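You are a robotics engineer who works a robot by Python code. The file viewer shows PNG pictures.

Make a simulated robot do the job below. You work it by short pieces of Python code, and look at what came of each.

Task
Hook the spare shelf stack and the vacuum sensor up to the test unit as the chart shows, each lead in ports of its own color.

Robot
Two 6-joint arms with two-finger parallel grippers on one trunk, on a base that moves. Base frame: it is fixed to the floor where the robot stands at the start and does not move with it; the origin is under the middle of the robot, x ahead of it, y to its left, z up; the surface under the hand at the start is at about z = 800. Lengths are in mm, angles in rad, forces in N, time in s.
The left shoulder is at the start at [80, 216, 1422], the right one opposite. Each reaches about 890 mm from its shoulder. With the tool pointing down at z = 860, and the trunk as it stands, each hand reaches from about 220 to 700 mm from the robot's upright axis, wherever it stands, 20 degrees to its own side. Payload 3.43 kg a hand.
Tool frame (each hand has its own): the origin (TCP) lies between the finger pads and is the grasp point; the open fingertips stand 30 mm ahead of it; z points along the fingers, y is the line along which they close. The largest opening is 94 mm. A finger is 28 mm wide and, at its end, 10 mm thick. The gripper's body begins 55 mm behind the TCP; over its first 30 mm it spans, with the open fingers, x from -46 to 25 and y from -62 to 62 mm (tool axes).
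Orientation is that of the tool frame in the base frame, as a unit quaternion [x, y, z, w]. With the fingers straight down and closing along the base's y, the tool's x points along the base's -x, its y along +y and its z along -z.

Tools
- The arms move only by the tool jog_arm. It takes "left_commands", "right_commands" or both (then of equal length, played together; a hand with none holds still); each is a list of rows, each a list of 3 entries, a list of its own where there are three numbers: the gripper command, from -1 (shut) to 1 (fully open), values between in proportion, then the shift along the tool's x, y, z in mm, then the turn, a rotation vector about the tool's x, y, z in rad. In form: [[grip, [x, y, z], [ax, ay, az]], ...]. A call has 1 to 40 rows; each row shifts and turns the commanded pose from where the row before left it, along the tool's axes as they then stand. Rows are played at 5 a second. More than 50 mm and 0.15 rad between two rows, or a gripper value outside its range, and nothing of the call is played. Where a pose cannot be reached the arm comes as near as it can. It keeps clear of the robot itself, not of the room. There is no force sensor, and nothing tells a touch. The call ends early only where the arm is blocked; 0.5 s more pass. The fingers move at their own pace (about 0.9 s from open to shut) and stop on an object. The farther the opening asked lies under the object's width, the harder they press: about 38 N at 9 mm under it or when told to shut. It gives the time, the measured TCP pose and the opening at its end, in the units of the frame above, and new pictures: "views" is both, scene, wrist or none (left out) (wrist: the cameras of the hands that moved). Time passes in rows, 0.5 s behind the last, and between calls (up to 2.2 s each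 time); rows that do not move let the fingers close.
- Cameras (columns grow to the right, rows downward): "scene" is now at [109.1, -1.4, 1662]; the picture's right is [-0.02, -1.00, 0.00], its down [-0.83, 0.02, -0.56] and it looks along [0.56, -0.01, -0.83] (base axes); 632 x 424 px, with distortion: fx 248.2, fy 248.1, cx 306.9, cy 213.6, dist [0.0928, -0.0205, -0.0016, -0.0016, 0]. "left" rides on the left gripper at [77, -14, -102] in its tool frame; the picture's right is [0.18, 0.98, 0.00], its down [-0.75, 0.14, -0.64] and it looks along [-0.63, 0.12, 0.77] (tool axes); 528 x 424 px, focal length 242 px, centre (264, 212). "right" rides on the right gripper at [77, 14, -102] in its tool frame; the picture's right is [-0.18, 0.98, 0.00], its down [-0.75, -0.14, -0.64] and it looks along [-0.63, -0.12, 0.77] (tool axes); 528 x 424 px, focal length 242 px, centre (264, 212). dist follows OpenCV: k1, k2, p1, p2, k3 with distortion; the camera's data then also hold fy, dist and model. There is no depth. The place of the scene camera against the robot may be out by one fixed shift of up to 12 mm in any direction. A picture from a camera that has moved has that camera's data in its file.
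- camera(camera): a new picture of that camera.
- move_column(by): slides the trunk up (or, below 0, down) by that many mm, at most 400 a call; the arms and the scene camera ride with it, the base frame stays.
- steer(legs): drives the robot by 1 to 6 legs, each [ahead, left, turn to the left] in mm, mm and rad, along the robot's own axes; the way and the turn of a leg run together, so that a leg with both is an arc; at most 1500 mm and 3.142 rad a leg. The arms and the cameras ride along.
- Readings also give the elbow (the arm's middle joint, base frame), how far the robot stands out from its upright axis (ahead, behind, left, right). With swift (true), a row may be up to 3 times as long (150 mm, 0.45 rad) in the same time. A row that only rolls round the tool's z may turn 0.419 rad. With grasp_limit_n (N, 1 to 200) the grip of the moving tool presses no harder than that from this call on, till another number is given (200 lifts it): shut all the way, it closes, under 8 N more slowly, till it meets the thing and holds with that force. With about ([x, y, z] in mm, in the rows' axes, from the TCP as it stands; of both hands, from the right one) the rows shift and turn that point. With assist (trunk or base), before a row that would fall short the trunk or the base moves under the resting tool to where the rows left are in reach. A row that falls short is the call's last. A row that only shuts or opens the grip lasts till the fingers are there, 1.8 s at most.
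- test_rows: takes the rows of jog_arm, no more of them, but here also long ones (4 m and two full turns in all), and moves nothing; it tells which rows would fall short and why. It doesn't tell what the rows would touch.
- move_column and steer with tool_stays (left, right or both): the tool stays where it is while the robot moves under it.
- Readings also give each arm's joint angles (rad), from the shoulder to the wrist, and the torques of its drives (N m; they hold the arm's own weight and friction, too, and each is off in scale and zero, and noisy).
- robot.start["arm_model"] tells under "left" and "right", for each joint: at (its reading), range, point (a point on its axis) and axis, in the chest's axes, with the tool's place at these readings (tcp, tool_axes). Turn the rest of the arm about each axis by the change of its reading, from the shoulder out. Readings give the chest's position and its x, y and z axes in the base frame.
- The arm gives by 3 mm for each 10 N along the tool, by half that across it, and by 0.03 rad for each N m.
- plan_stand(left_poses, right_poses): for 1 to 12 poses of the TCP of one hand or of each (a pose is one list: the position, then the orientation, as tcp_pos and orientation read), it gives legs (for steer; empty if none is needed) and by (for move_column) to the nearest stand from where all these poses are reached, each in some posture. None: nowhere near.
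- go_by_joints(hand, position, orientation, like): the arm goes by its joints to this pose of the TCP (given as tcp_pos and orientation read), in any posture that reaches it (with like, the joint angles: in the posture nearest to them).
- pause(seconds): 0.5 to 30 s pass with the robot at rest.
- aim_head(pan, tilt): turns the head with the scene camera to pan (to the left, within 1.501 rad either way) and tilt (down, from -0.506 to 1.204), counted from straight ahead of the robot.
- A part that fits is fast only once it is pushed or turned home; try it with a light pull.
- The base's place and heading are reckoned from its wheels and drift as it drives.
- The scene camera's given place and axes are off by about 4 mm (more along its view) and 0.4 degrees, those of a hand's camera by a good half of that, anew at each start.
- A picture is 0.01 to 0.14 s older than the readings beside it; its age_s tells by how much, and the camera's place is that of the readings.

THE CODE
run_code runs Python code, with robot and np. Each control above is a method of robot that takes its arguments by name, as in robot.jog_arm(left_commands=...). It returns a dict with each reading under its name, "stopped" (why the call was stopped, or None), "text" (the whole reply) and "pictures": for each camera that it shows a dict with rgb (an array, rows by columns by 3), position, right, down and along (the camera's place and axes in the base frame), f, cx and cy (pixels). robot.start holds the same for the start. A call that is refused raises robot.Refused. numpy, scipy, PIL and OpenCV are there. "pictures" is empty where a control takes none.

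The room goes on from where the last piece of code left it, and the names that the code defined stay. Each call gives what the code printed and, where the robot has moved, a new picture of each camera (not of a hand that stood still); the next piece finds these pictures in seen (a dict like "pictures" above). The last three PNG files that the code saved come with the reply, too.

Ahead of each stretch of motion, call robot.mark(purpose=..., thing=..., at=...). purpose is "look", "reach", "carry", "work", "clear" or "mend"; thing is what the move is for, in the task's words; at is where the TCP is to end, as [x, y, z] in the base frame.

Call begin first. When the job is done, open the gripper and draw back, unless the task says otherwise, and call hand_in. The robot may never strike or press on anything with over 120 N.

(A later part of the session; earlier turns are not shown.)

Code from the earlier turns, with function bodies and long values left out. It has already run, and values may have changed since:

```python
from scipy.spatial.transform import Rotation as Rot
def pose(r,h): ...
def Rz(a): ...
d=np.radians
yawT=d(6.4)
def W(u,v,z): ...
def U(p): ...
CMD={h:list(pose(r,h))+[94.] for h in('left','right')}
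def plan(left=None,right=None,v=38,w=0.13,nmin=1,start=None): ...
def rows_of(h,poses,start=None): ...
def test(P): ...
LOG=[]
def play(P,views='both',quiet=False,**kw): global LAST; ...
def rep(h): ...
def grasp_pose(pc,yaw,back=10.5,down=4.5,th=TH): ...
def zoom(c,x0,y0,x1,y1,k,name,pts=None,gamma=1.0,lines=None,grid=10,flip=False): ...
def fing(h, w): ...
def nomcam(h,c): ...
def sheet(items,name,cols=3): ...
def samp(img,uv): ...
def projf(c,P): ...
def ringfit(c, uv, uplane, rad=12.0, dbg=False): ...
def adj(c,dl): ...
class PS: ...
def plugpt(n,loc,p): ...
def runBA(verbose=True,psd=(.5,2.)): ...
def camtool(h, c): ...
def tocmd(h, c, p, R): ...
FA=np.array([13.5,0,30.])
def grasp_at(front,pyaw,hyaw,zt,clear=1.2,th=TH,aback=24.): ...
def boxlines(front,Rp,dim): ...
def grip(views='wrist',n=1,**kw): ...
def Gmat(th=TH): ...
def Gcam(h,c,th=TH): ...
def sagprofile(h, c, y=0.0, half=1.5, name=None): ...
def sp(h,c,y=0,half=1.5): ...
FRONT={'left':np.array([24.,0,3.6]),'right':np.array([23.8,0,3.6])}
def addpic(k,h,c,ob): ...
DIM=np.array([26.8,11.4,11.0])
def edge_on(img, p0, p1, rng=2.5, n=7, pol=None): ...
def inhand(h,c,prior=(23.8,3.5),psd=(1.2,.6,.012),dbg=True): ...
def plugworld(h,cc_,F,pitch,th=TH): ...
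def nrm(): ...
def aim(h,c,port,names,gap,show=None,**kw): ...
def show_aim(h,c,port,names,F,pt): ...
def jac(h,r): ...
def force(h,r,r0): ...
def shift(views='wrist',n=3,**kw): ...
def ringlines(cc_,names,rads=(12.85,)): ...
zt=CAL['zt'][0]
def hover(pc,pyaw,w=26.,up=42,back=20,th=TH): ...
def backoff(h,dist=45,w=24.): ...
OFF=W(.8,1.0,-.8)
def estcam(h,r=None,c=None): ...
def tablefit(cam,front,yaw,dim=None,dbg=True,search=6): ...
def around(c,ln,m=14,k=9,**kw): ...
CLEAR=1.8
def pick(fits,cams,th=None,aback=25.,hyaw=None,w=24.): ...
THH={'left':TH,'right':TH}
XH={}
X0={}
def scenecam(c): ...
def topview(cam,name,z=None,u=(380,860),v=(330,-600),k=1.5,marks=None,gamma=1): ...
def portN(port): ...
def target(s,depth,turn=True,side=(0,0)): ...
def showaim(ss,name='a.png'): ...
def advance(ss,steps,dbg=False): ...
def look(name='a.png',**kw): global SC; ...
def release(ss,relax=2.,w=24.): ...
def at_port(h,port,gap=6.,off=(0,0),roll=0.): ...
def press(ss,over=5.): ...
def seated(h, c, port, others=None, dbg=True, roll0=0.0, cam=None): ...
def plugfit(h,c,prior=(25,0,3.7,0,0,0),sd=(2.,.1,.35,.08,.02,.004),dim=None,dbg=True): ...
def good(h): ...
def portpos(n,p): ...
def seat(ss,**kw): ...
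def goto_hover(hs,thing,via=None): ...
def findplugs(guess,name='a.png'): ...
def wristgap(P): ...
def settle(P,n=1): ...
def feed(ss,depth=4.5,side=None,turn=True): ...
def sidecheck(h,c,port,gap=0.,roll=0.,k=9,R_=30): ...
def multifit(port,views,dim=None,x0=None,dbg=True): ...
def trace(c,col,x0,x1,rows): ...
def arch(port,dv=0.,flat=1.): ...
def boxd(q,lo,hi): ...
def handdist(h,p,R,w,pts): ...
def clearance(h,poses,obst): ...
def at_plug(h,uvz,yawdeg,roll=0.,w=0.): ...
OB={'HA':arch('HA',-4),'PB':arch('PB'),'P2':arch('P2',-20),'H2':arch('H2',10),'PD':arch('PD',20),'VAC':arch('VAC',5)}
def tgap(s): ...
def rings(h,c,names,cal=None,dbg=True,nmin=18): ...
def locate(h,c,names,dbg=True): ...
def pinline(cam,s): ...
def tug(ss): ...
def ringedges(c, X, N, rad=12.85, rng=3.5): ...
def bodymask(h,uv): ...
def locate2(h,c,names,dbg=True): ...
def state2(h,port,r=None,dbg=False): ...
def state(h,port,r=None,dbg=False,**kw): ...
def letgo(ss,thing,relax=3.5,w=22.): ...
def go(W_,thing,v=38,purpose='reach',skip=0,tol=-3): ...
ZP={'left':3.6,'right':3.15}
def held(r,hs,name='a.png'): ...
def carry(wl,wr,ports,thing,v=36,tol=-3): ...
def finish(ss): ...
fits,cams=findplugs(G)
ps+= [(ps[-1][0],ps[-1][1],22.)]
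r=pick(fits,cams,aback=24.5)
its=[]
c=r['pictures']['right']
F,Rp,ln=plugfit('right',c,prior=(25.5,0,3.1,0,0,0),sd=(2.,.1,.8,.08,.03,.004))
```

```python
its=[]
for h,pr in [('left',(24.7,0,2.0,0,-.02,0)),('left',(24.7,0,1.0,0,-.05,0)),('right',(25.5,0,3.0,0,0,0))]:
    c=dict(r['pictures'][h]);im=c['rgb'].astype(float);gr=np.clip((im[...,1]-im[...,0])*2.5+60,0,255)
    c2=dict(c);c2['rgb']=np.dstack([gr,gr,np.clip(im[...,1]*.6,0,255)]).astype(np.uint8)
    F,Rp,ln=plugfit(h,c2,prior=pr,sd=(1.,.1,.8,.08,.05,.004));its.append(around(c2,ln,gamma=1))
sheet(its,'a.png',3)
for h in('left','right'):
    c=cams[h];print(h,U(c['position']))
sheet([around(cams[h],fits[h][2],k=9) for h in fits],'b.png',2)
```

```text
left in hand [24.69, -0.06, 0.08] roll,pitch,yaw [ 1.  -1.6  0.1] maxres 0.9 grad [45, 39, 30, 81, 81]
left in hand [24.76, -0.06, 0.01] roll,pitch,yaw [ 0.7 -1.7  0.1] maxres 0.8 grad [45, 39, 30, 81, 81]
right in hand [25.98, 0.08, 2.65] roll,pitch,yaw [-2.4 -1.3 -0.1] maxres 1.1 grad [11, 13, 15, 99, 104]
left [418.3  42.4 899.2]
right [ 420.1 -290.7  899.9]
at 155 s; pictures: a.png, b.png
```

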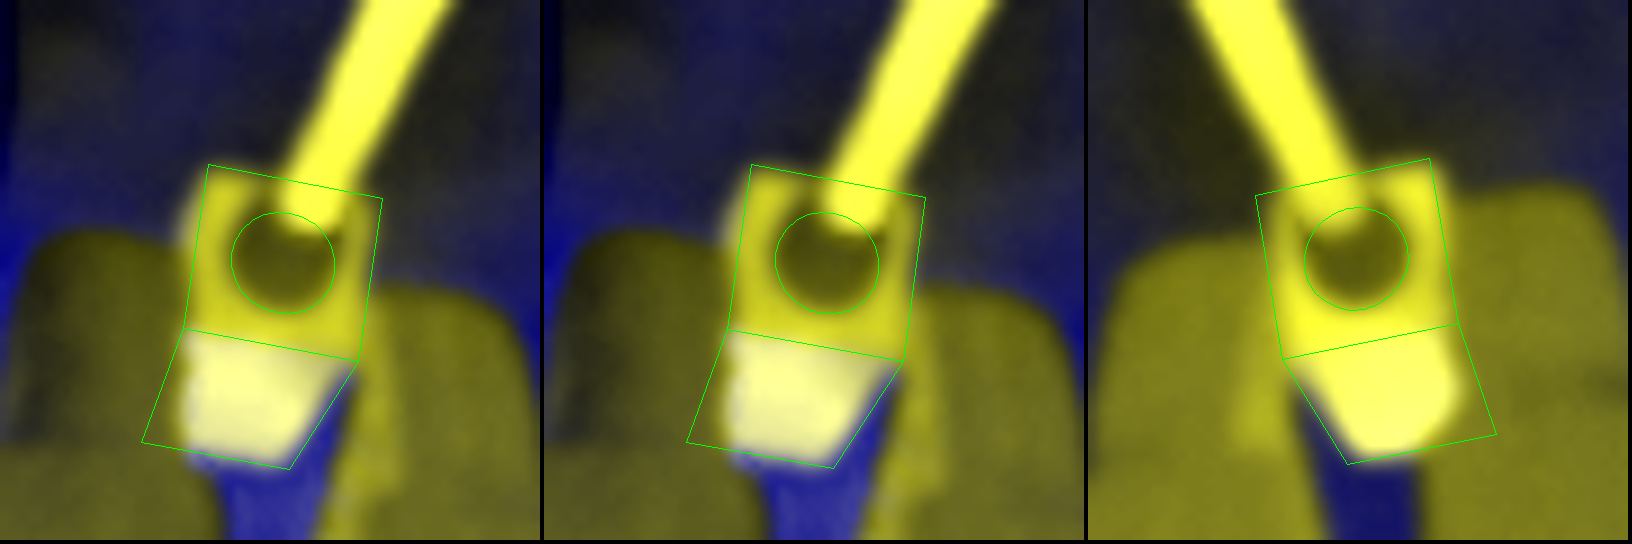

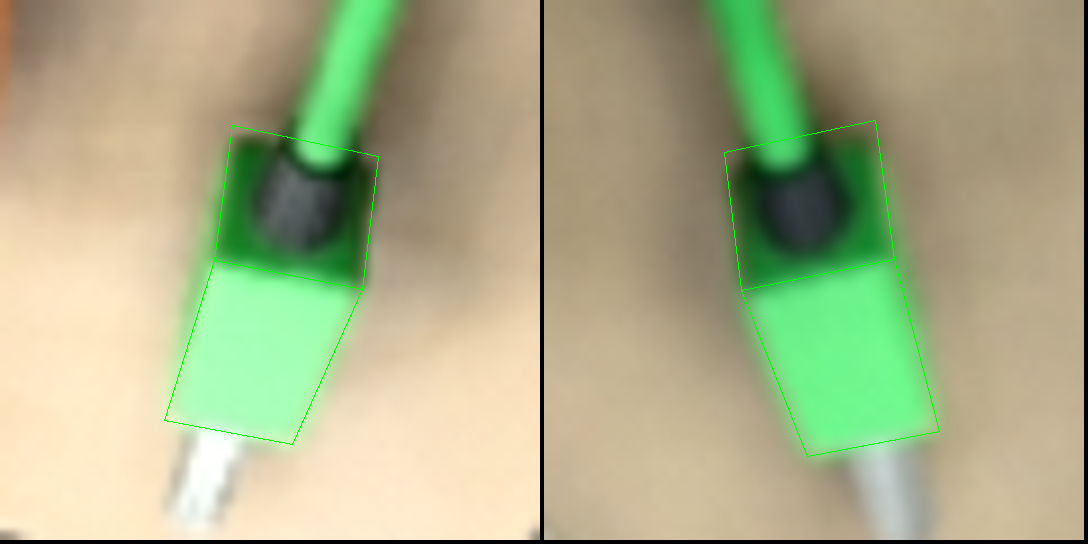

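```python
print(r['text'])
am=robot.start['arm_model']['left']
print(am if not isinstance(am,dict) else {k:(v if k!='joints' else [j['range'] for j in v]) for k,v in am.items()})
for rr,cm in LOG[-14:]:
    print(round(rr['time'],1) if 'time' in rr else '',[ (h,U(pose(rr,h)[0]-cm[h][0]).tolist()) for h in('left','right')])
for h in('left','right'):
    c=estcam(h,c=r['pictures'][h]);p,R=camtool(h,c);print(h,'anchor',U(p+R@FA),'zt',zt)
    c=cams[h];p,R=camtool(h,c);print(h,'hover tcp',U(p),U(pose(LOG[-2][0],h)[0]),U(LOG[-2][1][h][0]))
```

```text
time_s: 155.1
left_tcp_pos: [378.3, 226.5, 837.6]
left_orientation: [0.694, -0.622, -0.269, -0.244]
left_width: 10.6
left_joint angles: [-0.391, -0.538, 0.0, 1.869, -0.682, -1.637, 2.016]
left_joint torques: [0.1, -2.27, -0.05, 2.32, 0.94, 0.24, 0.0]
left_elbow: [105.5, 169.8, 1100.4]
right_tcp_pos: [449.0, -381.9, 836.2]
right_orientation: [0.621, 0.696, -0.242, 0.266]
right_width: 10.7
right_joint angles: [-0.272, -0.546, 0.0, 1.871, -0.7, -1.571, 1.937]
right_joint torques: [0.09, -2.02, 0.12, 5.32, -0.73, -0.37, -0.07]
right_elbow: [160.9, -359.9, 1102.0]
left joints allow a turn about the tool's z of: [4.887, -0.873]
right joints allow a turn about the tool's z of: [1.047, -4.887]
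trunk travel left (down, up): [-762.0, 78.0]
robot x, y, heading: [199.8, -98.8, 0.123]
stands out: [305.0, 381.0, 379.0, 378.0]
chest position: [198.8, -95.6, 1428.6]
chest axes: [[0.993, 0.1185, 0.0003], [-0.1185, 0.993, 0.0004], [-0.0003, -0.0004, 1.0]]
head pan, tilt: [-0.019, 0.974]
{'at': [0.64996, 0.4969, 0.0, 1.45438, 0.0, -1.95128, -0.64996], 'range': [[-1.8675, 1.8675], [-1.15192, 2.16421], [0.0, 0.0], [0.03491, 2.56563], [-2.86234, 2.86234], [-2.00713, 2.00713], [-3.00197, 3.00197]], 'point': [[79.6, 215.6, 102.1], [79.6, 215.6, 0.2], [120.9, 246.9, -95.3], [243.2, 339.8, -300.7], [329.2, 405.2, -297.3], [488.8, 526.6, -217.1], [488.8, 526.6, -287.1]], 'axis': [[-0.0002, 0.0, 1.0], [0.6052, -0.7961, 0.0001], [0.0, 0.0, 0.0], [0.6052, -0.7961, 0.0001], [-0.7391, -0.5619, -0.3715], [0.6052, -0.7961, 0.0001], [-0.0002, 0.0, 1.0]], 'slides': [False, False, False, False, False, False, False], 'tcp': [488.8, 526.6, -422.1], 'tool_axes': [[-1.0, 0.0, -0.0002], [0.0, 1.0, 0.0], [0.0002, 0.0, -1.0]]}
 [('left', [2.5246700036127807, 2.1544756819581514, -0.06764295596303782]), ('right', [0.7028880795676692, 1.4621501458990096, 0.3399535617561469])]
 [('left', [1.7680567769130804, 1.1734444680601719, -0.38866053855315386]), ('right', [-0.10754736388205953, 0.9663366012036521, -0.2751094410987207])]
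 [('left', [-3.7118797812344844, 0.6796194157670319, 0.2113394614467552]), ('right', [-5.97222529048076, 1.5220164932212221, -0.675109441098698])]
 [('left', [5.507177008538807, 0.8485477478709829, -0.2886605385532448]), ('right', [3.0089701644987255, 0.35422685791514286, -0.9751094410987662])]
 [('left', [2.967529500848257, 0.42565298814898384, -0.38866053855315386]), ('right', [0.14889849461877586, -0.23398080597708568, -1.675109441098698])]
 [('left', [1.0594927124711513, -0.5938654841958463, -0.5958413573224561]), ('right', [0.7653692423049655, 0.008642964303830806, -0.6958413573224789])]
 [('left', [1.5452297788308174, -0.7489767422150629, -0.39584135732252435]), ('right', [1.575913562564971, 1.0108763711431892, -1.1892939239656926])]
 [('left', [1.4458529869147918, -0.7378298489944343, -0.39584135732252435]), ('right', [1.39000827458071, -0.514905572950189, -0.868256335904448])]
 [('left', [1.0260520328092555, -0.8919958599440082, -0.19584135732247887]), ('right', [-2.2079963267153153, -0.5806546179401756, -0.2389009471872896])]
 [('left', [0.6173979719244044, -0.9467850789775628, -1.3958413573225243]), ('right', [-5.533663247702666, 1.3769835769383547, -0.13890094718726687])]
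 [('left', [2.8817156466221348, -0.49637918641904316, -0.5958413573224561]), ('right', [5.346562379789041, 0.2636285341185266, -0.8389009471873123])]
 [('left', [0.9703175667060927, -1.3888798195243064, -1.1958413573224789]), ('right', [0.5151046918230308, 1.866445383841036, -1.6389009471872669])]
 [('left', [1.036253678960276, -1.6981570884931316, -1.0958413573224561]), ('right', [-0.9792925746984324, -0.616728904160269, 1.6041586426774757])]
 [('left', [2.491612523302724, -2.2367094197937645, 2.97454878517874]), ('right', [-0.6446040702273358, -0.004160818386813058, 2.3019604676637755])]
left anchor [400.8 194.8 804.3] zt 800.768233407156
left hover tcp [402.6 165.6 874.6] [402.3 163.7 874.2] [401.2 165.4 875.3]
right anchor [ 404.1 -439.1  802.8] zt 800.768233407156
right hover tcp [ 403.7 -412.3  875.3] [ 402.6 -413.5  876.9] [ 403.6 -412.8  875.3]
at 155 s; pictures: none, as the robot has not moved
```

```python
for i,(rr,cm) in enumerate(LOG):
    for h in('left','right'):
        p=U(pose(rr,h)[0])
        if p[2]<840 and cm[h][2]==0 and p[0]<720 and abs(U(cm[h][0])[2]-834)<3: print(i,h,p.round(1),U(pose(rr,h)[0]-cm[h][0]).round(1),rr[h+'_joint torques'],rr[h+'_width'])
print(LOG[-2][0]['left_joint torques'],LOG[-2][0]['right_joint torques'])
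its=[]
for h,G in(('left',[(430.5,178),(477,203)]),('right',[(441,-422),(484,-397)])):
    cg=estcam(h,c=r['pictures'][h]);sg=1 if h=='left' else -1
    for uv in G:
        y=yawT+sg*np.pi/2;f0=W(*uv,806.3)+Rz(y)@[13.4,0,0]
        a=tablefit(cams[h],f0,y,dbg=False);b=tablefit(cg,a[0],a[1],dbg=False)
        print(h,uv,U(a[0]).round(1),round(np.degrees(a[1]-yawT),1),U(b[0]).round(1),round(np.degrees(b[1]-yawT),1),'cam',U(cg['position']).round(1))
        its+=[around(cams[h],a[2],k=6),around(cg,b[2],k=6)]
sheet(its,'a.png',4)
```

```text
27 right [ 667.8 -359.8  834.5] [-0.7 -1.2 -0.3] [0.0, 10.62, 0.05, 6.51, 0.69, 0.37, -0.07] 11.0
32 left [642.9 260.1 832.5] [ 1.   0.4 -2. ] [-0.18, 9.53, -0.12, 5.85, -0.83, 0.15, 0.06] 10.9
34 right [ 649.9 -220.2  833.8] [ 0.1  0.8 -0. ] [-0.06, 18.5, 0.02, 5.58, -0.6, -0.45, -0.07] 10.6
42 left [593.2 219.7 834.4] [-0.1  0.4 -0.9] [-0.53, 8.76, -0.17, 5.13, -0.7, 0.18, 0.08] 10.9
42 right [ 613.5 -334.8  834.8] [1.4 0.1 0.5] [-0.02, 12.02, 0.15, 5.76, -0.63, -0.36, -0.09] 10.9
49 left [678.8 135.1 835. ] [ 2.6  1.2 -0.7] [-0.09, 12.76, -0.17, 5.54, -0.73, 0.1, 0.04] 10.5
49 right [ 577.4 -411.   834.5] [1.7 1.2 0.3] [0.0, 8.49, 0.12, 6.02, -0.74, -0.13, -0.06] 10.7
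60 left [561.6 265.4 833.8] [-0.8  0.9 -1.8] [-0.52, 6.54, -0.19, 5.36, -0.65, 0.26, 0.06] 10.8
60 right [ 567.3 -291.6  833.6] [-0.6 -0.8 -0.6] [0.02, 11.37, 0.12, 5.82, -0.67, -0.52, -0.08] 10.9
68 left [529.  201.8 833.9] [ 0.7 -0.  -0.8] [-0.02, 4.83, -0.17, 5.36, -0.83, 0.02, 0.05] 10.6
68 right [ 527.4 -352.3  835. ] [-0.9 -0.1  1. ] [0.1, 7.88, 0.19, 5.72, -0.7, -0.46, -0.08] 10.4
75 right [ 645.2 -521.2  833.6] [ 1.6  1.  -1.2] [0.06, 13.87, 0.03, 6.17, -0.75, 0.01, -0.07] 10.4
82 left [401.2 182.9 837.6] [ 2.5 -2.2  3. ] [0.1, -2.27, -0.05, 2.32, 0.94, 0.24, 0.0] 10.6
82 right [ 403.6 -429.6  836.2] [-0.6 -0.   2.3] [0.09, -2.02, 0.12, 5.32, -0.73, -0.37, -0.07] 10.7
[-0.11, -1.17, -0.17, 4.88, -0.77, -0.21, 0.05] [0.29, -1.28, -0.02, 5.42, -0.67, -0.49, -0.04]
left (430.5, 178) [429.9 191.5 806.3] 89.5 [423.  187.  806.3] 95.8 cam [415.6  61.2 859.4]
left (477, 203) [477.  216.2 806.3] 88.0 [474.2 211.2 806.3] 88.1 cam [415.6  61.2 859.4]
right (441, -422) [ 442.5 -432.1  806.3] -87.9 [ 441.7 -430.5  806.3] -87.4 cam [ 418.8 -307.1  858.5]
right (484, -397) [ 484.1 -409.3  806.3] -87.9 [ 482.6 -406.7  806.3] -88.4 cam [ 418.8 -307.1  858.5]
at 155 s; pictures: a.png
```

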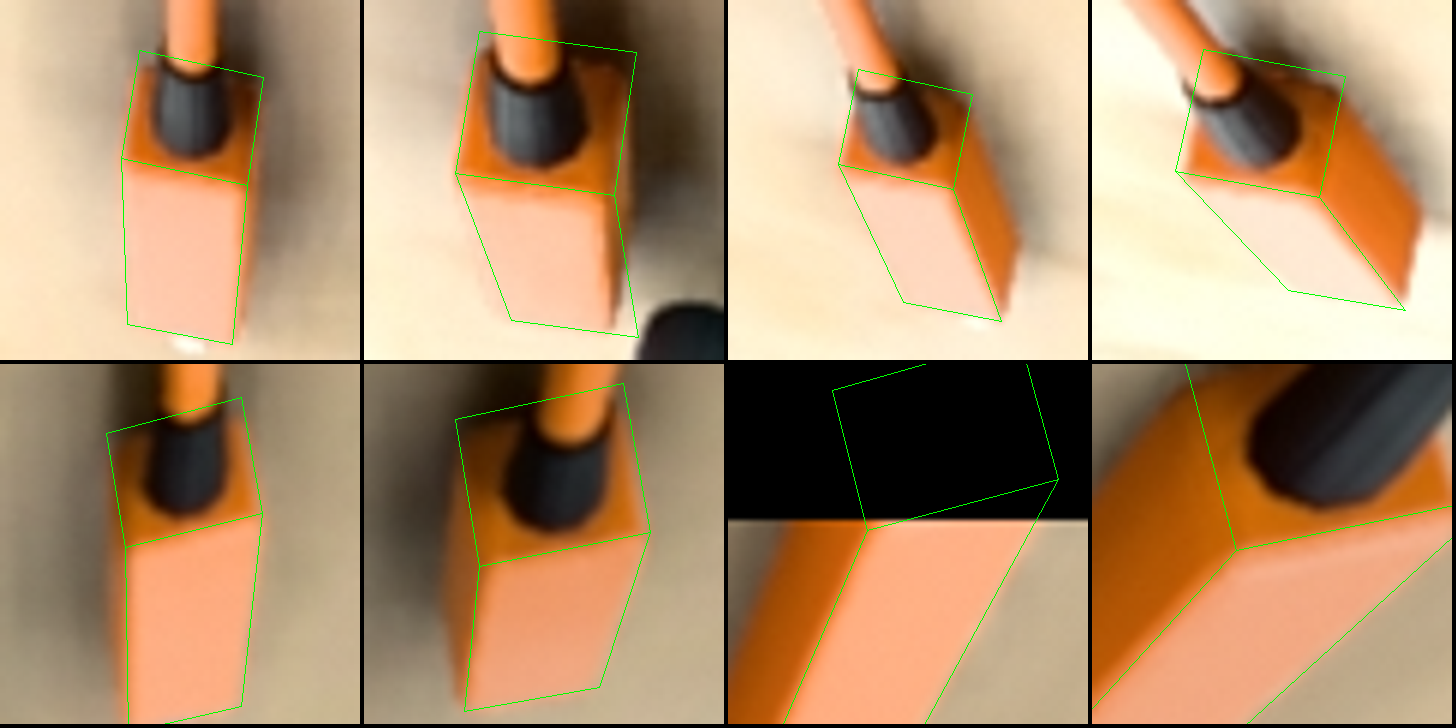

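```python
def wrench(h,r,ref):
    am=robot.start['arm_model'][h];q=np.array(r[h+'_joint angles'])-np.array(am['at'])
    pts=[np.array(p,float) for p in am['point']];axs=[np.array(a,float) for a in am['axis']];tcp=np.array(am['tcp'],float)
    for i in range(7):
        if i==2: continue
        R_=Rot.from_rotvec(axs[i]*q[i]).as_matrix()
        for j in range(i+1,7): pts[j]=pts[i]+R_@(pts[j]-pts[i]);axs[j]=R_@axs[j]
        tcp=pts[i]+R_@(tcp-pts[i])
    idx=[0,1,3,4,5,6];J=np.array([np.r_[np.cross(axs[i],(tcp-pts[i])/1000),axs[i]] for i in idx])
    dt=(np.array(r[h+'_joint torques'])-np.array(ref[h+'_joint torques']))[idx]
    return np.linalg.solve(J,-dt),dt
print(wrench('left',r,LOG[-2][0]));print(wrench('right',r,LOG[-2][0]))
```

```text
(array([ 0. , -0.3,  9.8,  0.4, -0.3, -0.2]), array([ 0.2, -1.1, -2.6,  1.7,  0.4, -0.1]))
(array([ 2. , -0.1, -0.1,  0. ,  0.4, -0.4]), array([-0.2, -0.7, -0.1, -0.1,  0.1, -0. ]))
at 155 s; pictures: none, as the robot has not moved
```

```python
r_pick=r
p,R,g=CMD['left'];robot.mark(purpose='mend',thing='green lead plug',at=p.round().tolist())
p2=p+[0,0,-.4]
r=play({'left':[(p2,R,17.),(p2,R,17.),(p2,R,0.)]},views='wrist')
def gfit(h,c,pr,sd=(1.,.1,.8,.08,.05,.004)):
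    im=c['rgb'].astype(float);gr=np.clip((im[...,1]-im[...,0])*2.5+60,0,255)
    c2=dict(c);c2['rgb']=np.dstack([gr,gr,np.clip(im[...,1]*.6,0,255)]).astype(np.uint8)
    F,Rp,ln=plugfit(h,c2,prior=pr,sd=sd);return [around(c2,ln),around(c,ln,gamma=.8)]
sheet(gfit('left',r['pictures']['left'],(25.5,0,3.3,0,0,0)),'a.png',2)
print(wrench('left',r,LOG[-3][0]))
```

```text
83 left t 156.3 uvz [400.1 184.3 833. ] meas-cmd [ 1.4 -0.8 -1.2] mrad [-0.3 -1.8  3.4] w 10.6 tq [-0.43, -0.87, -0.26, 5.17, -0.74, -0.23, 0.08] chest 1429.2
left in hand [25.6, -0.0, 3.71] roll,pitch,yaw [ 0.3 -1.1  0. ] maxres 0.8 grad [46, 41, 30, 62, 79]
(array([ 0.6,  2.5, -0.8, -0.2,  0.1,  0. ]), array([-0.3,  0.3,  0.3,  0. , -0. ,  0. ]))
at 156 s; pictures: scene, left, a.png
```

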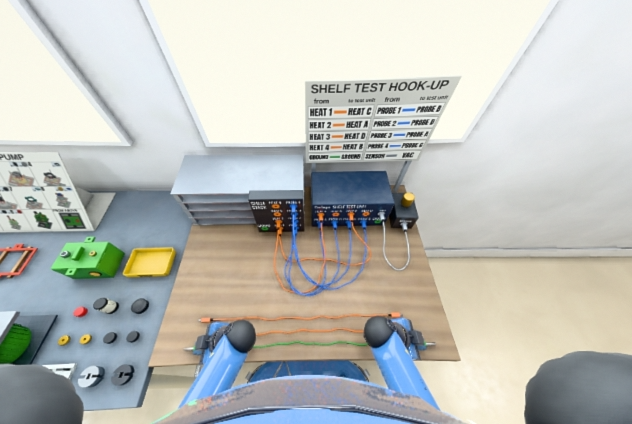

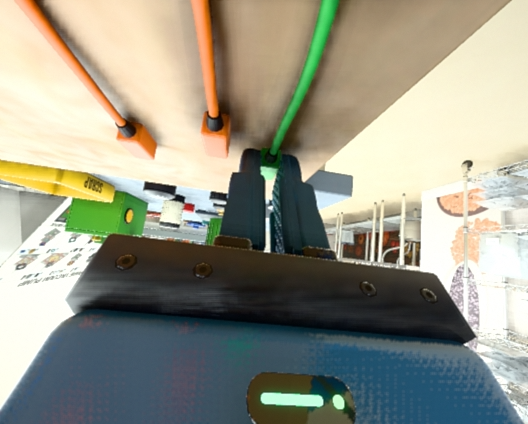

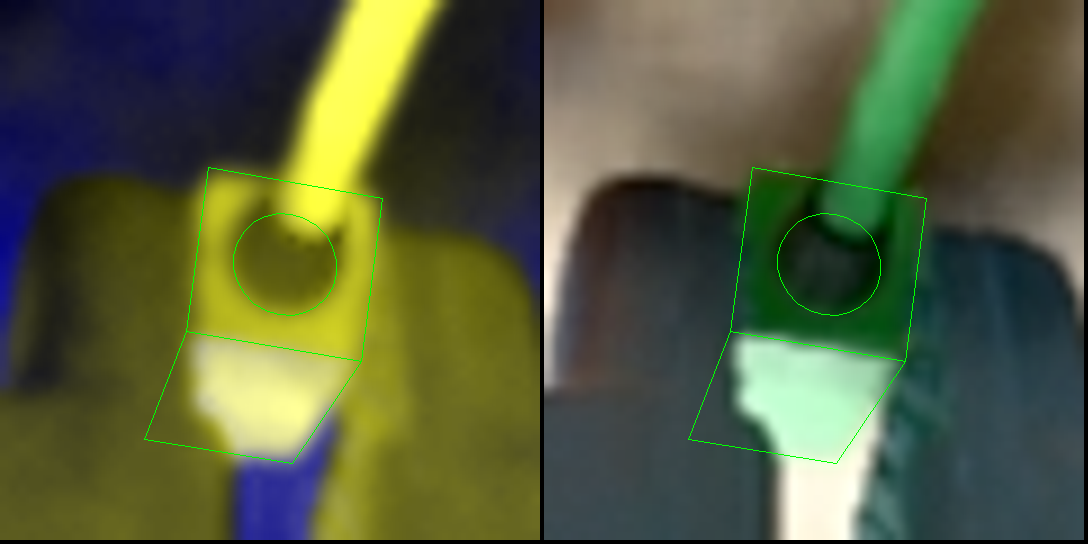

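```python
XH['left']=np.array([25.6,0,3.7,0.,d(-.8),0]);XH['right']=np.array([25.8,0.03,2.85,d(-1),d(-.9),0])
for h in XH: X0[h]=XH[h].copy();FRONT[h]=XH[h][:3].copy()
RA=d(40)
wl=[at_plug('left',(430,204,875),77),at_plug('left',(560,155,925),40),at_plug('left',(655,80,895),10),at_port('left','sG',32,(2,10)),at_port('left','sG')]
wr=[at_plug('right',(432,-452,875),-77),at_plug('right',(560,-445,925),-40,8),at_plug('right',(660,-440,900),-8,26),at_port('right','uG',28,(-22,24),RA),at_port('right','uG',9,(-3,3),RA),at_port('right','uG',6,(0,0),RA)]
P=settle(plan(left=wl,right=wr,v=36))
print(len(P['left']),robot.test_rows(**{h+'_commands':rows_of(h,P[h]) for h in P})['text'],wristgap(P))
for h in P: print({k:x for k,x in clearance(h,P[h],OB).items() if x[0]<25})
def plugat(h,q,x=0): 
    p,R,g=q;return p+R@FA+R@Gmat(THH[h])@(FRONT[h]+[x,0,0])
for a,b in zip(P['left'],P['right']):
    A,B=plugat('left',a,-27),plugat('right',b,-27);tip=plugat('right',b,30)
    print(U(A).round(),U(B).round(),round(np.linalg.norm(A-B)),'tip-white',round(np.linalg.norm(OB['VAC']-tip,axis=1).min()),clearance('right',[b],{'V':OB['VAC']}))
```

```text
19 right hand would fall short: row 9, 10, 11, 12, 13, 14, 15, 16 (row 9: the arm would meet the robot's body; short by 7.0 mm and 0.052 rad; another posture of the arm reaches the last pose; with assist the robot looks for a place from which the rows are in reach) 324
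{}
{'VAC': (-3, 'fin1', 17)}
[403. 191. 818.] [ 408. -436.  819.] 627 tip-white 234 {'V': (177, 'body', 0)}
[411. 186. 841.] [ 417. -431.  845.] 617 tip-white 223 {'V': (187, 'body', 0)}
[426. 178. 866.] [ 433. -428.  870.] 606 tip-white 208 {'V': (183, 'fin1', 0)}
[445. 171. 881.] [ 453. -427.  885.] 598 tip-white 190 {'V': (171, 'tip1', 0)}
[464. 164. 892.] [ 474. -427.  896.] 591 tip-white 174 {'V': (160, 'tip1', 0)}
[484. 157. 901.] [ 495. -427.  905.] 585 tip-white 161 {'V': (150, 'tip1', 0)}
[504. 150. 909.] [ 517. -428.  912.] 578 tip-white 150 {'V': (141, 'tip1', 0)}
[524. 141. 914.] [ 537. -429.  916.] 570 tip-white 142 {'V': (134, 'tip1', 0)}
[544. 132. 916.] [ 557. -430.  917.] 562 tip-white 131 {'V': (126, 'tip1', 0)}
[563. 121. 915.] [ 577. -431.  915.] 552 tip-white 114 {'V': (119, 'tip1', 0)}
[582. 108. 911.] [ 595. -433.  910.] 541 tip-white 98 {'V': (110, 'tip1', 0)}
[602.  94. 904.] [ 615. -433.  904.] 528 tip-white 80 {'V': (95, 'tip1', 0)}
[625.  80. 894.] [ 640. -432.  896.] 513 tip-white 61 {'V': (75, 'tip1', 0)}
[650.  67. 880.] [ 672. -428.  885.] 496 tip-white 42 {'V': (48, 'tip1', 0)}
[675.  56. 864.] [ 703. -422.  873.] 479 tip-white 35 {'V': (21, 'tip1', 0)}
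[700.  47. 849.] [ 732. -412.  859.] 461 tip-white 38 {'V': (7, 'tip1', 0)}
[719.  44. 840.] [ 747. -400.  845.] 445 tip-white 46 {'V': (-2, 'fin1', 0)}
[728.  43. 836.] [ 753. -394.  838.] 438 tip-white 53 {'V': (-3, 'fin1', 0)}
[728.  43. 836.] [ 753. -394.  838.] 438 tip-white 53 {'V': (-3, 'fin1', 0)}
at 156 s; pictures: scene
```

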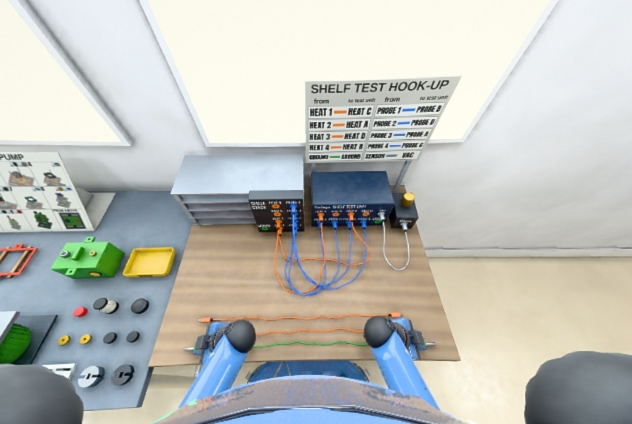

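```python
def tryR(wr):
    P=plan(right=wr,v=36);return robot.test_rows(right_commands=rows_of('right',P['right']))['text'][:170],len(P['right']),{k:x for k,x in clearance('right',P['right'],OB).items() if x[0]<25}
for ra in(40,36):
  for a,b,c_ in [((560,-445,925,-45,0),(660,-440,900,-15,10),None),((570,-445,925,-55,0),(680,-445,900,-25,15),None),((570,-445,915,-45,0),(690,-440,895,-8,8),None),((580,-445,915,-60,15),(690,-455,895,-35,30),None)]:
    RA=d(ra)
    wr=[at_plug('right',(432,-452,875),-77),at_plug('right',a[:3],*a[3:]),at_plug('right',b[:3],*b[3:]),at_port('right','uG',28,(-22,24),RA),at_port('right','uG',9,(-3,3),RA),at_port('right','uG',6,(0,0),RA),at_port('right','uG',-36,(0,0),RA)]
    print(ra,a,b,tryR(wr))
```

```text
40 (560, -445, 925, -45, 0) (660, -440, 900, -15, 10) ('every row is in reach', 19, {'VAC': (-1, 'fin1', 16), 'SEN': (21, 'body', 18)})
40 (570, -445, 925, -55, 0) (680, -445, 900, -25, 15) ('every row is in reach', 19, {'VAC': (-1, 'fin1', 16), 'SEN': (21, 'body', 18)})
40 (570, -445, 915, -45, 0) (690, -440, 895, -8, 8) ('every row is in reach', 19, {'VAC': (-1, 'fin1', 16), 'SEN': (21, 'body', 18)})
40 (580, -445, 915, -60, 15) (690, -455, 895, -35, 30) ('every row is in reach', 18, {'VAC': (-1, 'fin1', 15), 'SEN': (21, 'body', 17)})
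36 (560, -445, 925, -45, 0) (660, -440, 900, -15, 10) ('every row is in reach', 19, {'VAC': (-3, 'fin1', 16)})
36 (570, -445, 925, -55, 0) (680, -445, 900, -25, 15) ('every row is in reach', 18, {'VAC': (-3, 'fin1', 15)})
36 (570, -445, 915, -45, 0) (690, -440, 895, -8, 8) ('every row is in reach', 19, {'VAC': (-3, 'fin1', 16)})
36 (580, -445, 915, -60, 15) (690, -455, 895, -35, 30) ('every row is in reach', 18, {'VAC': (-3, 'fin1', 15)})
at 156 s; pictures: scene
```

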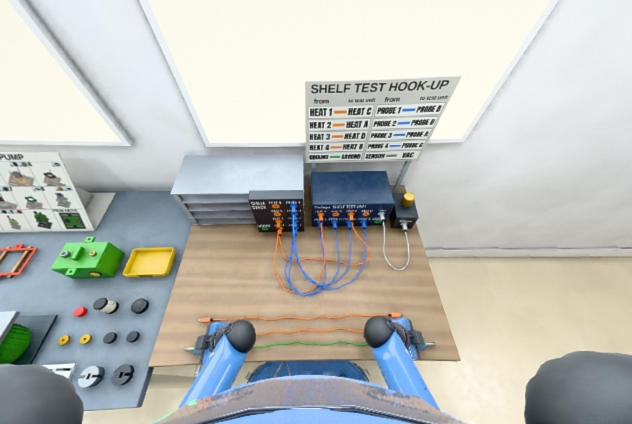

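```python
RA=d(40)
wl=[at_plug('left',(430,204,875),77),at_plug('left',(560,158,925),43),at_plug('left',(650,85,897),13),at_port('left','sG',30,(3,12)),at_port('left','sG')]
wr=[at_plug('right',(432,-452,875),-77),at_plug('right',(560,-445,925),-45,0),at_plug('right',(660,-440,900),-15,10),at_port('right','uG',28,(-22,24),RA),at_port('right','uG',9,(-3,3),RA),at_port('right','uG',6,(0,0),RA)]
ss=carry(wl,wr,dict(left='sG',right='uG'),'green ground lead',v=34,tol=-5)
```

```text
19 every row is in reach wrist gap 323
{'left': {}, 'right': {'VAC': (-3, 'fin1', 17)}}
84 left t 160.4 uvz [721.5  44.1 863.4] meas-cmd [ 2.1  0.9 -0.4] mrad [ 1.5 -1.8  1.2] w 10.6 tq [0.21, 8.97, -0.28, 6.42, -0.14, 0.92, 0.02] chest 1429.2
84 right t 160.4 uvz [ 744.3 -412.1  858.7] meas-cmd [ 0.4  0.1 -1.2] mrad [-4.9  6.5  1. ] w 10.7 tq [0.39, 14.47, 0.03, 6.54, 0.77, 0.03, -0.02] chest 1429.2
   left sG TIP [-3.59, 0.38, 0.25] face gap 33.58 true 33.2 yaw,pitch [0.1 0.4] rings {'H1': 44, 'H2': 55, 'P1': 74, 'P2': 58, 'PA': 21}
   right uG TIP [-6.76, 1.67, -0.72] face gap 36.76 true 40.67 yaw,pitch [ 0.4 -0.8] rings {'PB': 57, 'PC': 53, 'PD': 52, 'HA': 59, 'HB': 91, 'HC': 93, 'HD': 75}
at 160 s; pictures: scene, right, left, b.png
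```

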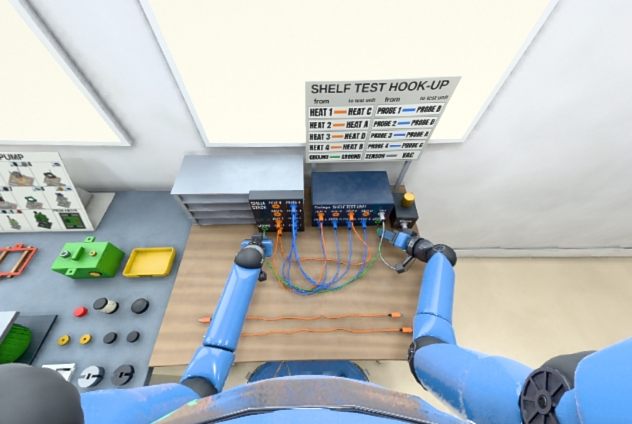

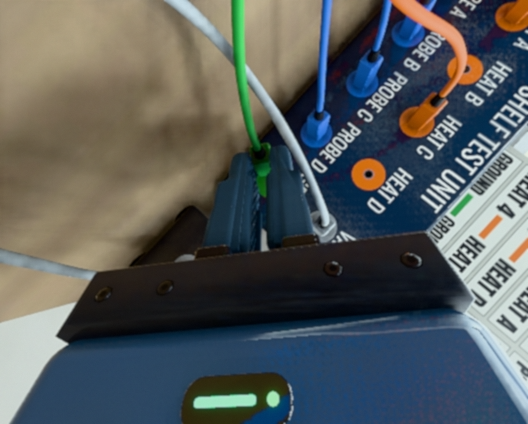

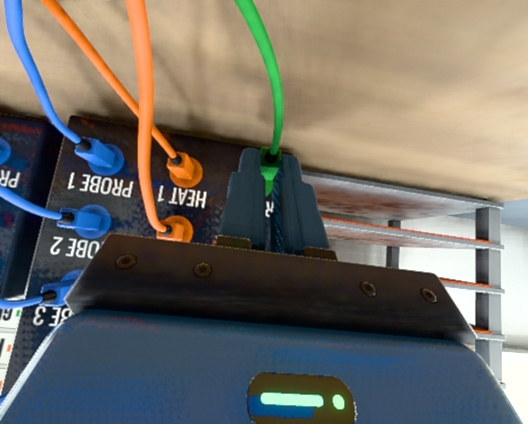

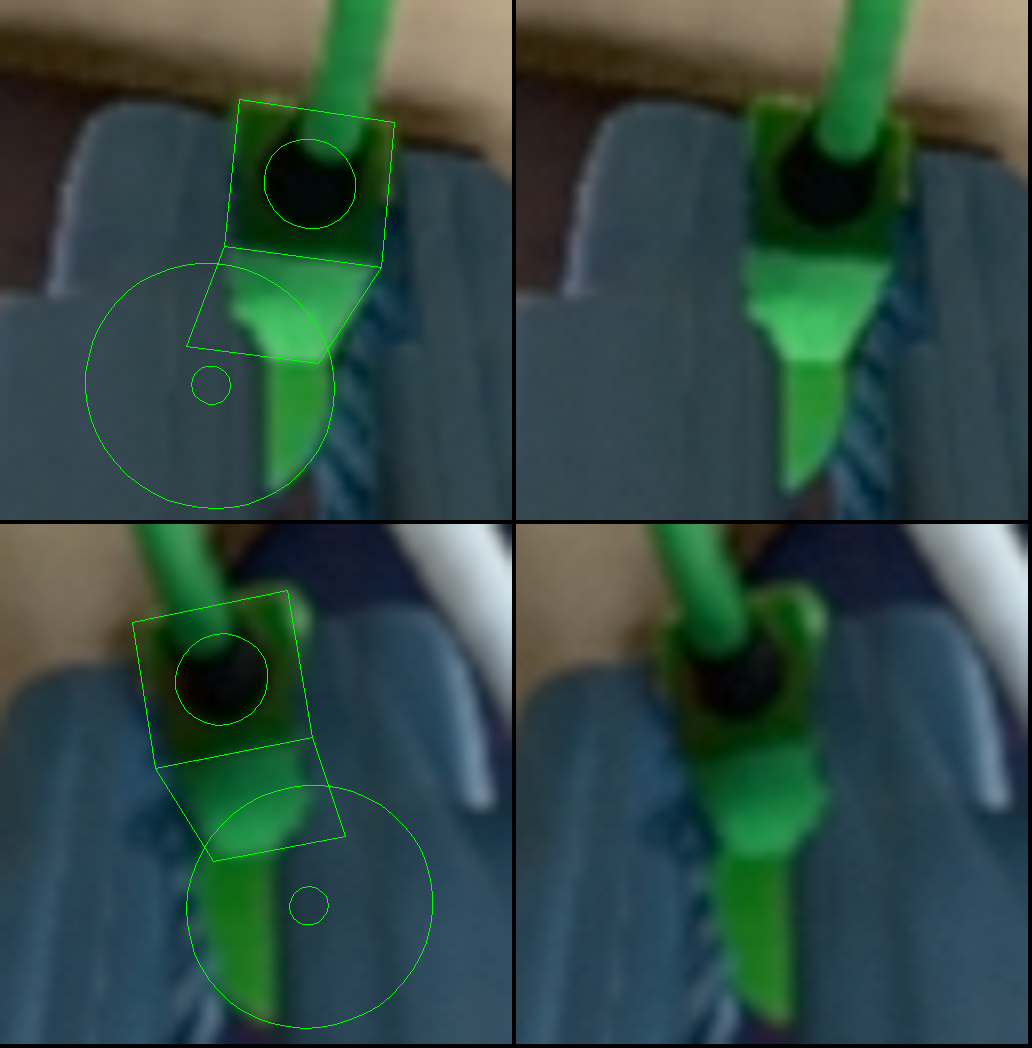

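```python
robot.mark(purpose='work',thing='green ground lead',at=target(ss[0],30)[0].round().tolist())
ss=feed(ss,depth=6);showaim(ss)
```

```text
left sG TIP [5.22, -0.74, -0.11] face gap 24.78 true 24.46 yaw,pitch [ 0.1 -0.4] rings {'H1': 43, 'H2': 54, 'P1': 77, 'P2': 55}
      force [ 2.3  1.4 -1.6]
   right uG TIP [5.62, -1.2, 0.11] face gap 24.38 true 22.56 yaw,pitch [-0.3  0.3] rings {'PB': 57, 'PC': 52, 'PD': 51, 'HA': 16, 'HB': 88, 'HC': 92, 'HD': 69}
      force [ 4.   0.9 -0.9]
at 162 s; pictures: scene, right, left, a.png
```

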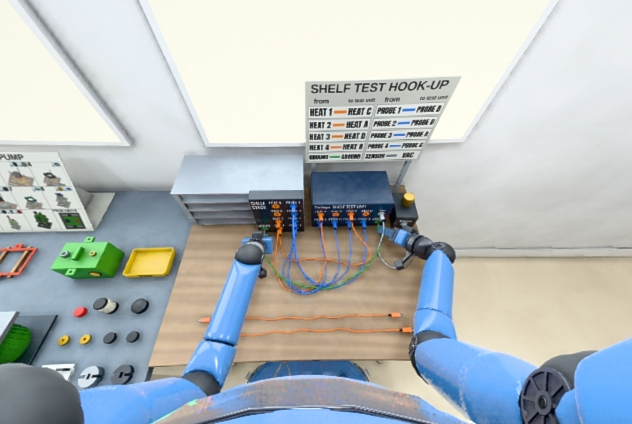

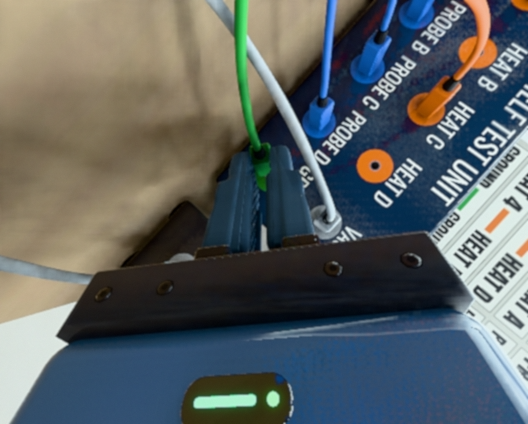

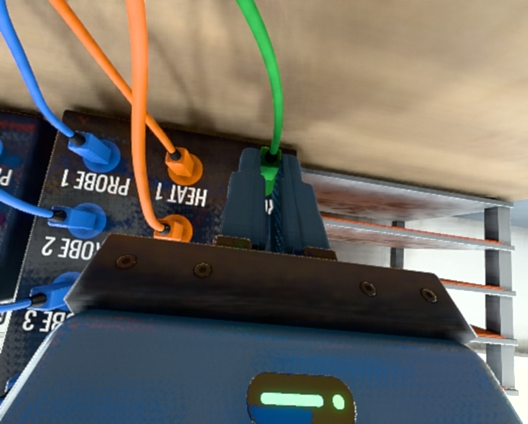

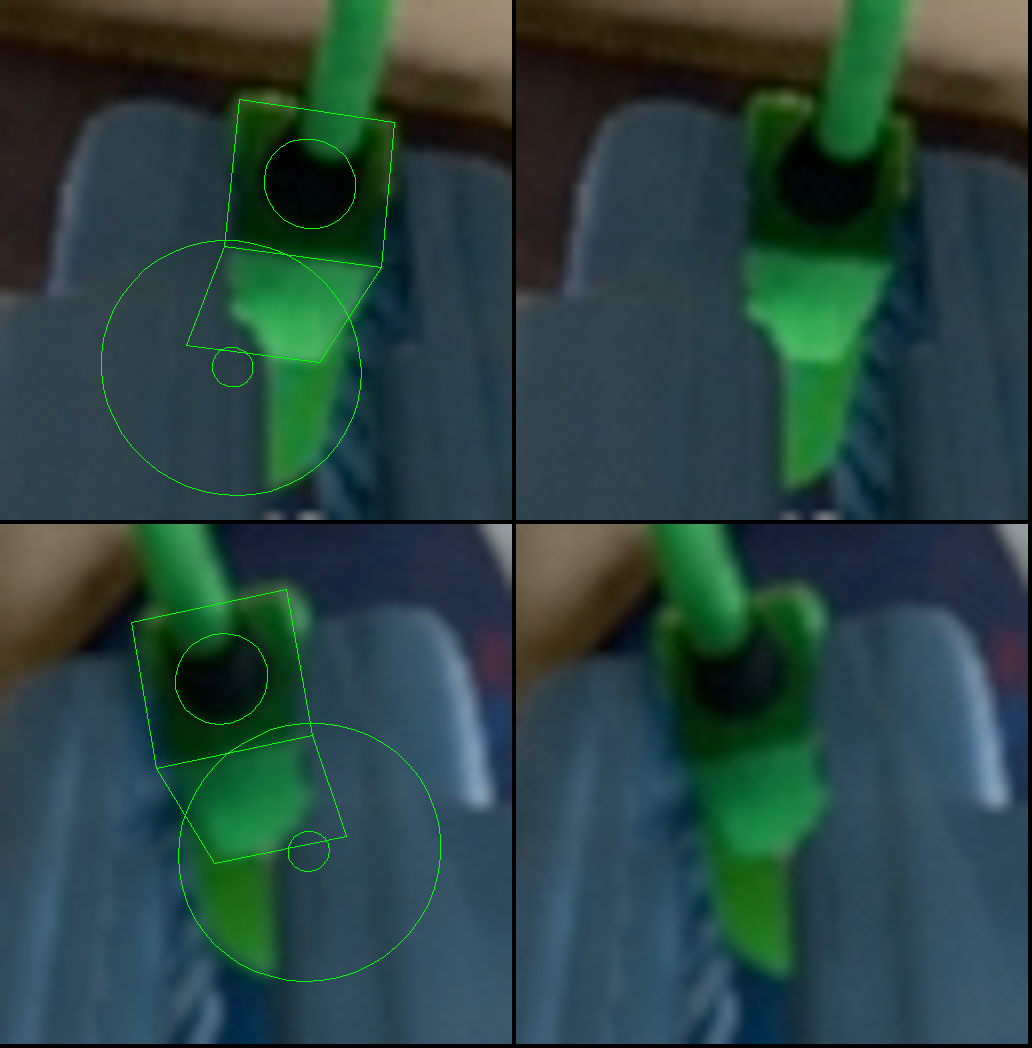

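```python
ss=advance(ss,{'left':[3,7.5,12,16,18.5],'right':[3,7.5,12,16,18]});showaim(ss)
```

```text
left sG TIP [18.76, -0.85, -0.1] face gap 11.24 true 10.79 yaw,pitch [ 0.  -0.4] rings {'H1': 58, 'H2': 52, 'P1': 62, 'P2': 44}
      force [ 7.1  2.1 -1.6] meas-cmd [-2.4  0.6 -1.6]
   right uG TIP [17.96, -0.82, -0.09] face gap 12.04 true 11.26 yaw,pitch [ 0.3 -0.4] rings {'PB': 29, 'PC': 61, 'PD': 40, 'HB': 87, 'HC': 93, 'HD': 75}
      force [16.6  0.7 -3.5] meas-cmd [-5.1 -0.1  0.1]
at 163 s; pictures: scene, right, left, a.png
```

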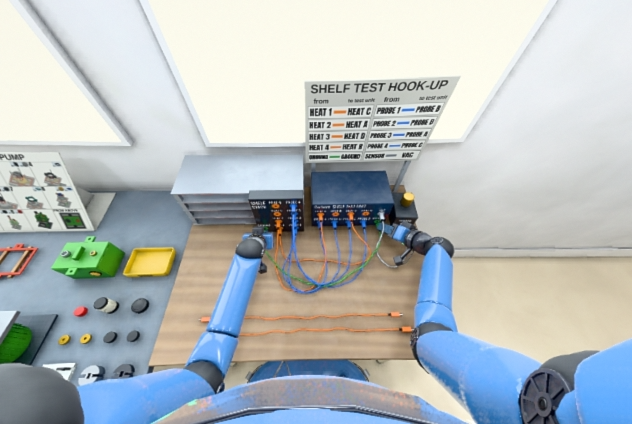

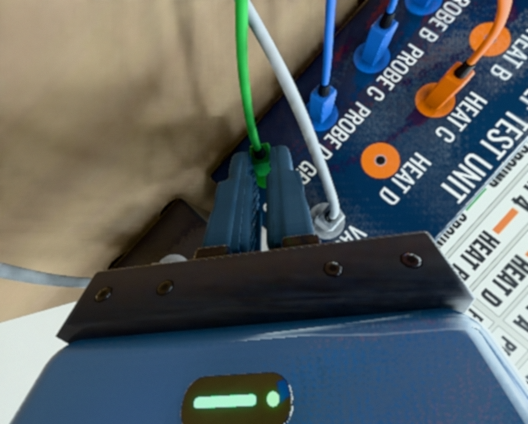

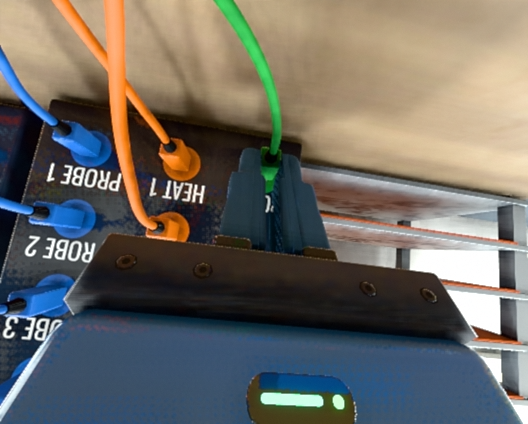

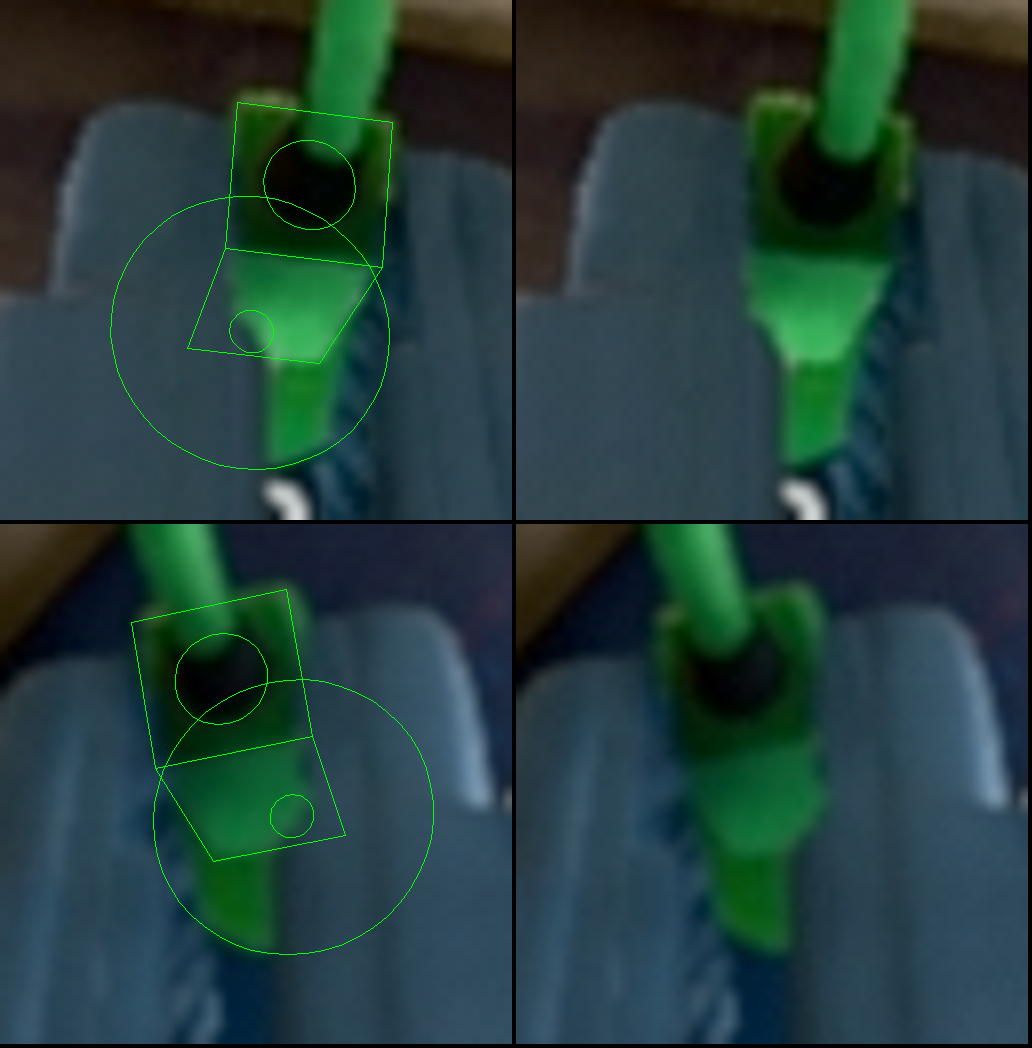

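```python
ss=advance(ss,{'left':[2.5,5.5,7.5],'right':[2.5,5.5,7.5]});showaim(ss)
```

```text
left sG TIP [25.82, -0.7, -0.54] face gap 4.17 true 5.06 yaw,pitch [ 0.2 -1. ] rings {'H1': 64, 'H2': 52, 'P1': 54, 'P2': 44}
      force [11.1  1.5 -3.6] meas-cmd [-3.9  0.8 -0.9]
   right uG TIP [27.66, -0.49, -0.07] face gap 2.34 true 1.94 yaw,pitch [ 0.2 -0.4] rings {'PC': 53, 'PD': 31, 'HB': 78, 'HC': 93, 'HD': 72}
      force [13.3  2.1 -2.2] meas-cmd [-2.6 -0.4 -0.8]
at 164 s; pictures: scene, right, left, a.png
```

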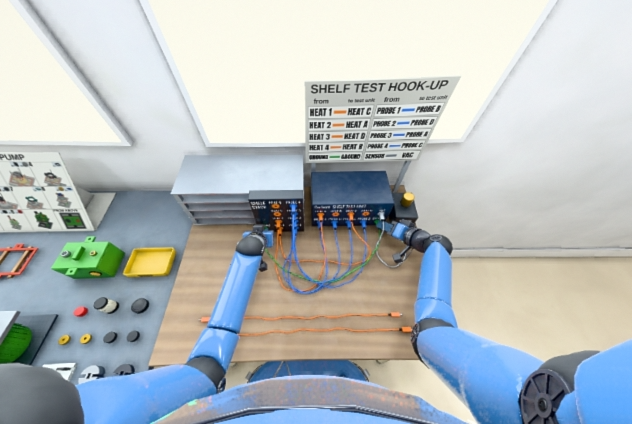

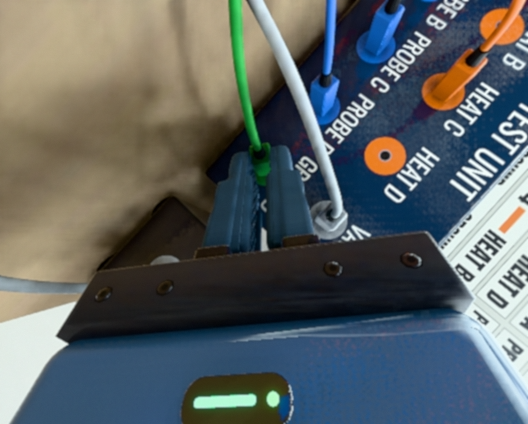

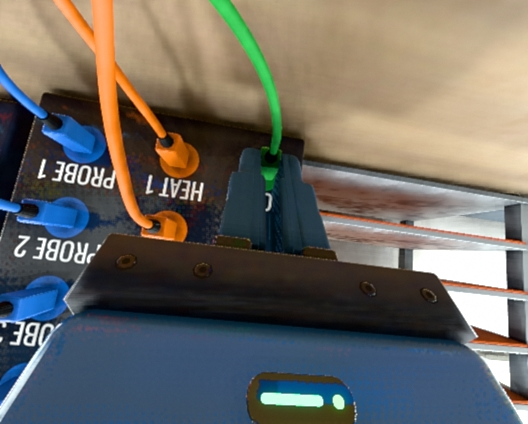

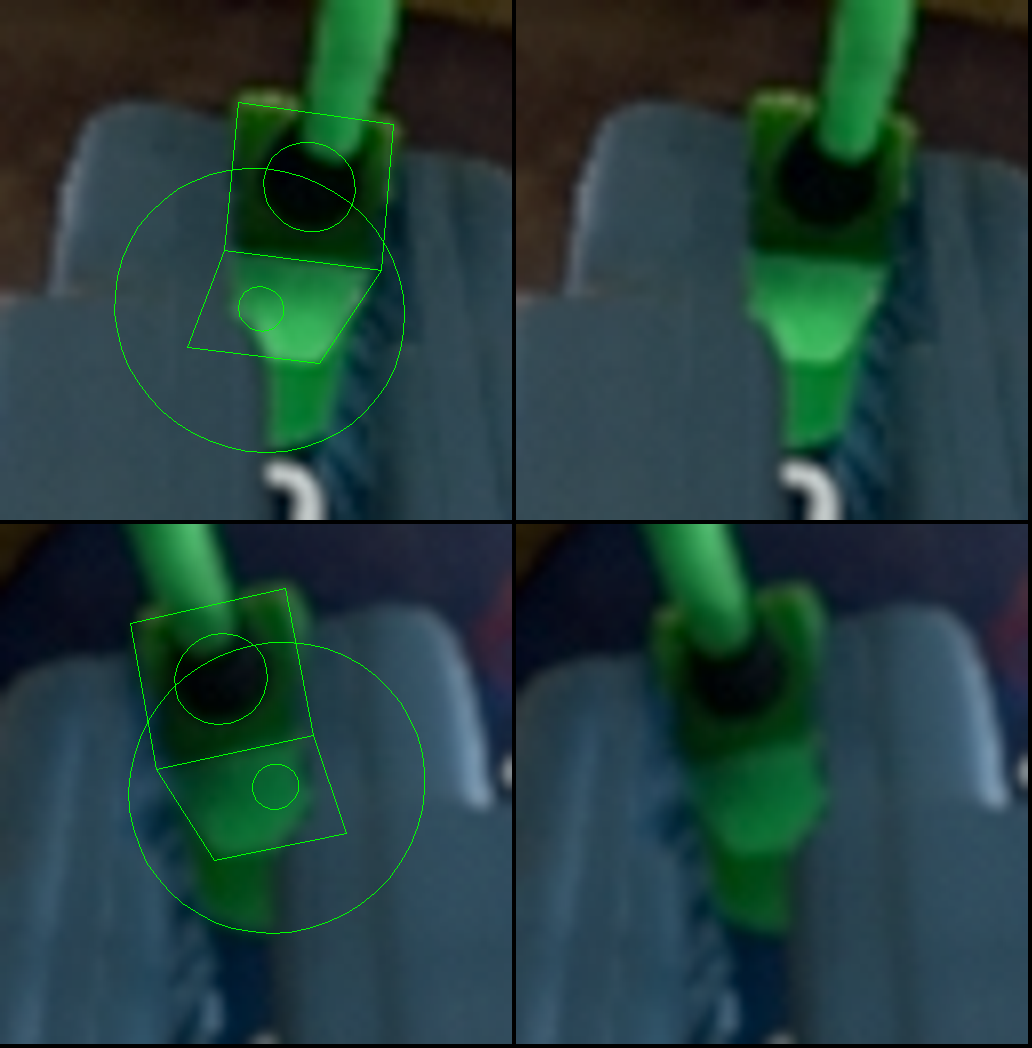

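```python
ss=advance(ss,{'left':[3,6,8],'right':[2,4,5.3]});showaim(ss)
```

```text
left sG TIP [30.65, -0.69, -0.7] face gap -0.66 true 0.69 yaw,pitch [ 0.  -1.4] rings {'H1': 69, 'H2': 51, 'P1': 49, 'P2': 44}
      force [14.8  1.4 -2.7] meas-cmd [-5.6  0.9  0.9]
   right uG TIP [28.29, -0.35, -0.18] face gap 1.71 true 1.75 yaw,pitch [ 0.5 -0.8] rings {'PC': 52, 'PD': 28, 'HB': 62, 'HC': 91, 'HD': 71}
      force [19.9  1.9 -3.2] meas-cmd [-7.1  1.3 -0. ]
at 165 s; pictures: scene, left, a.png
```

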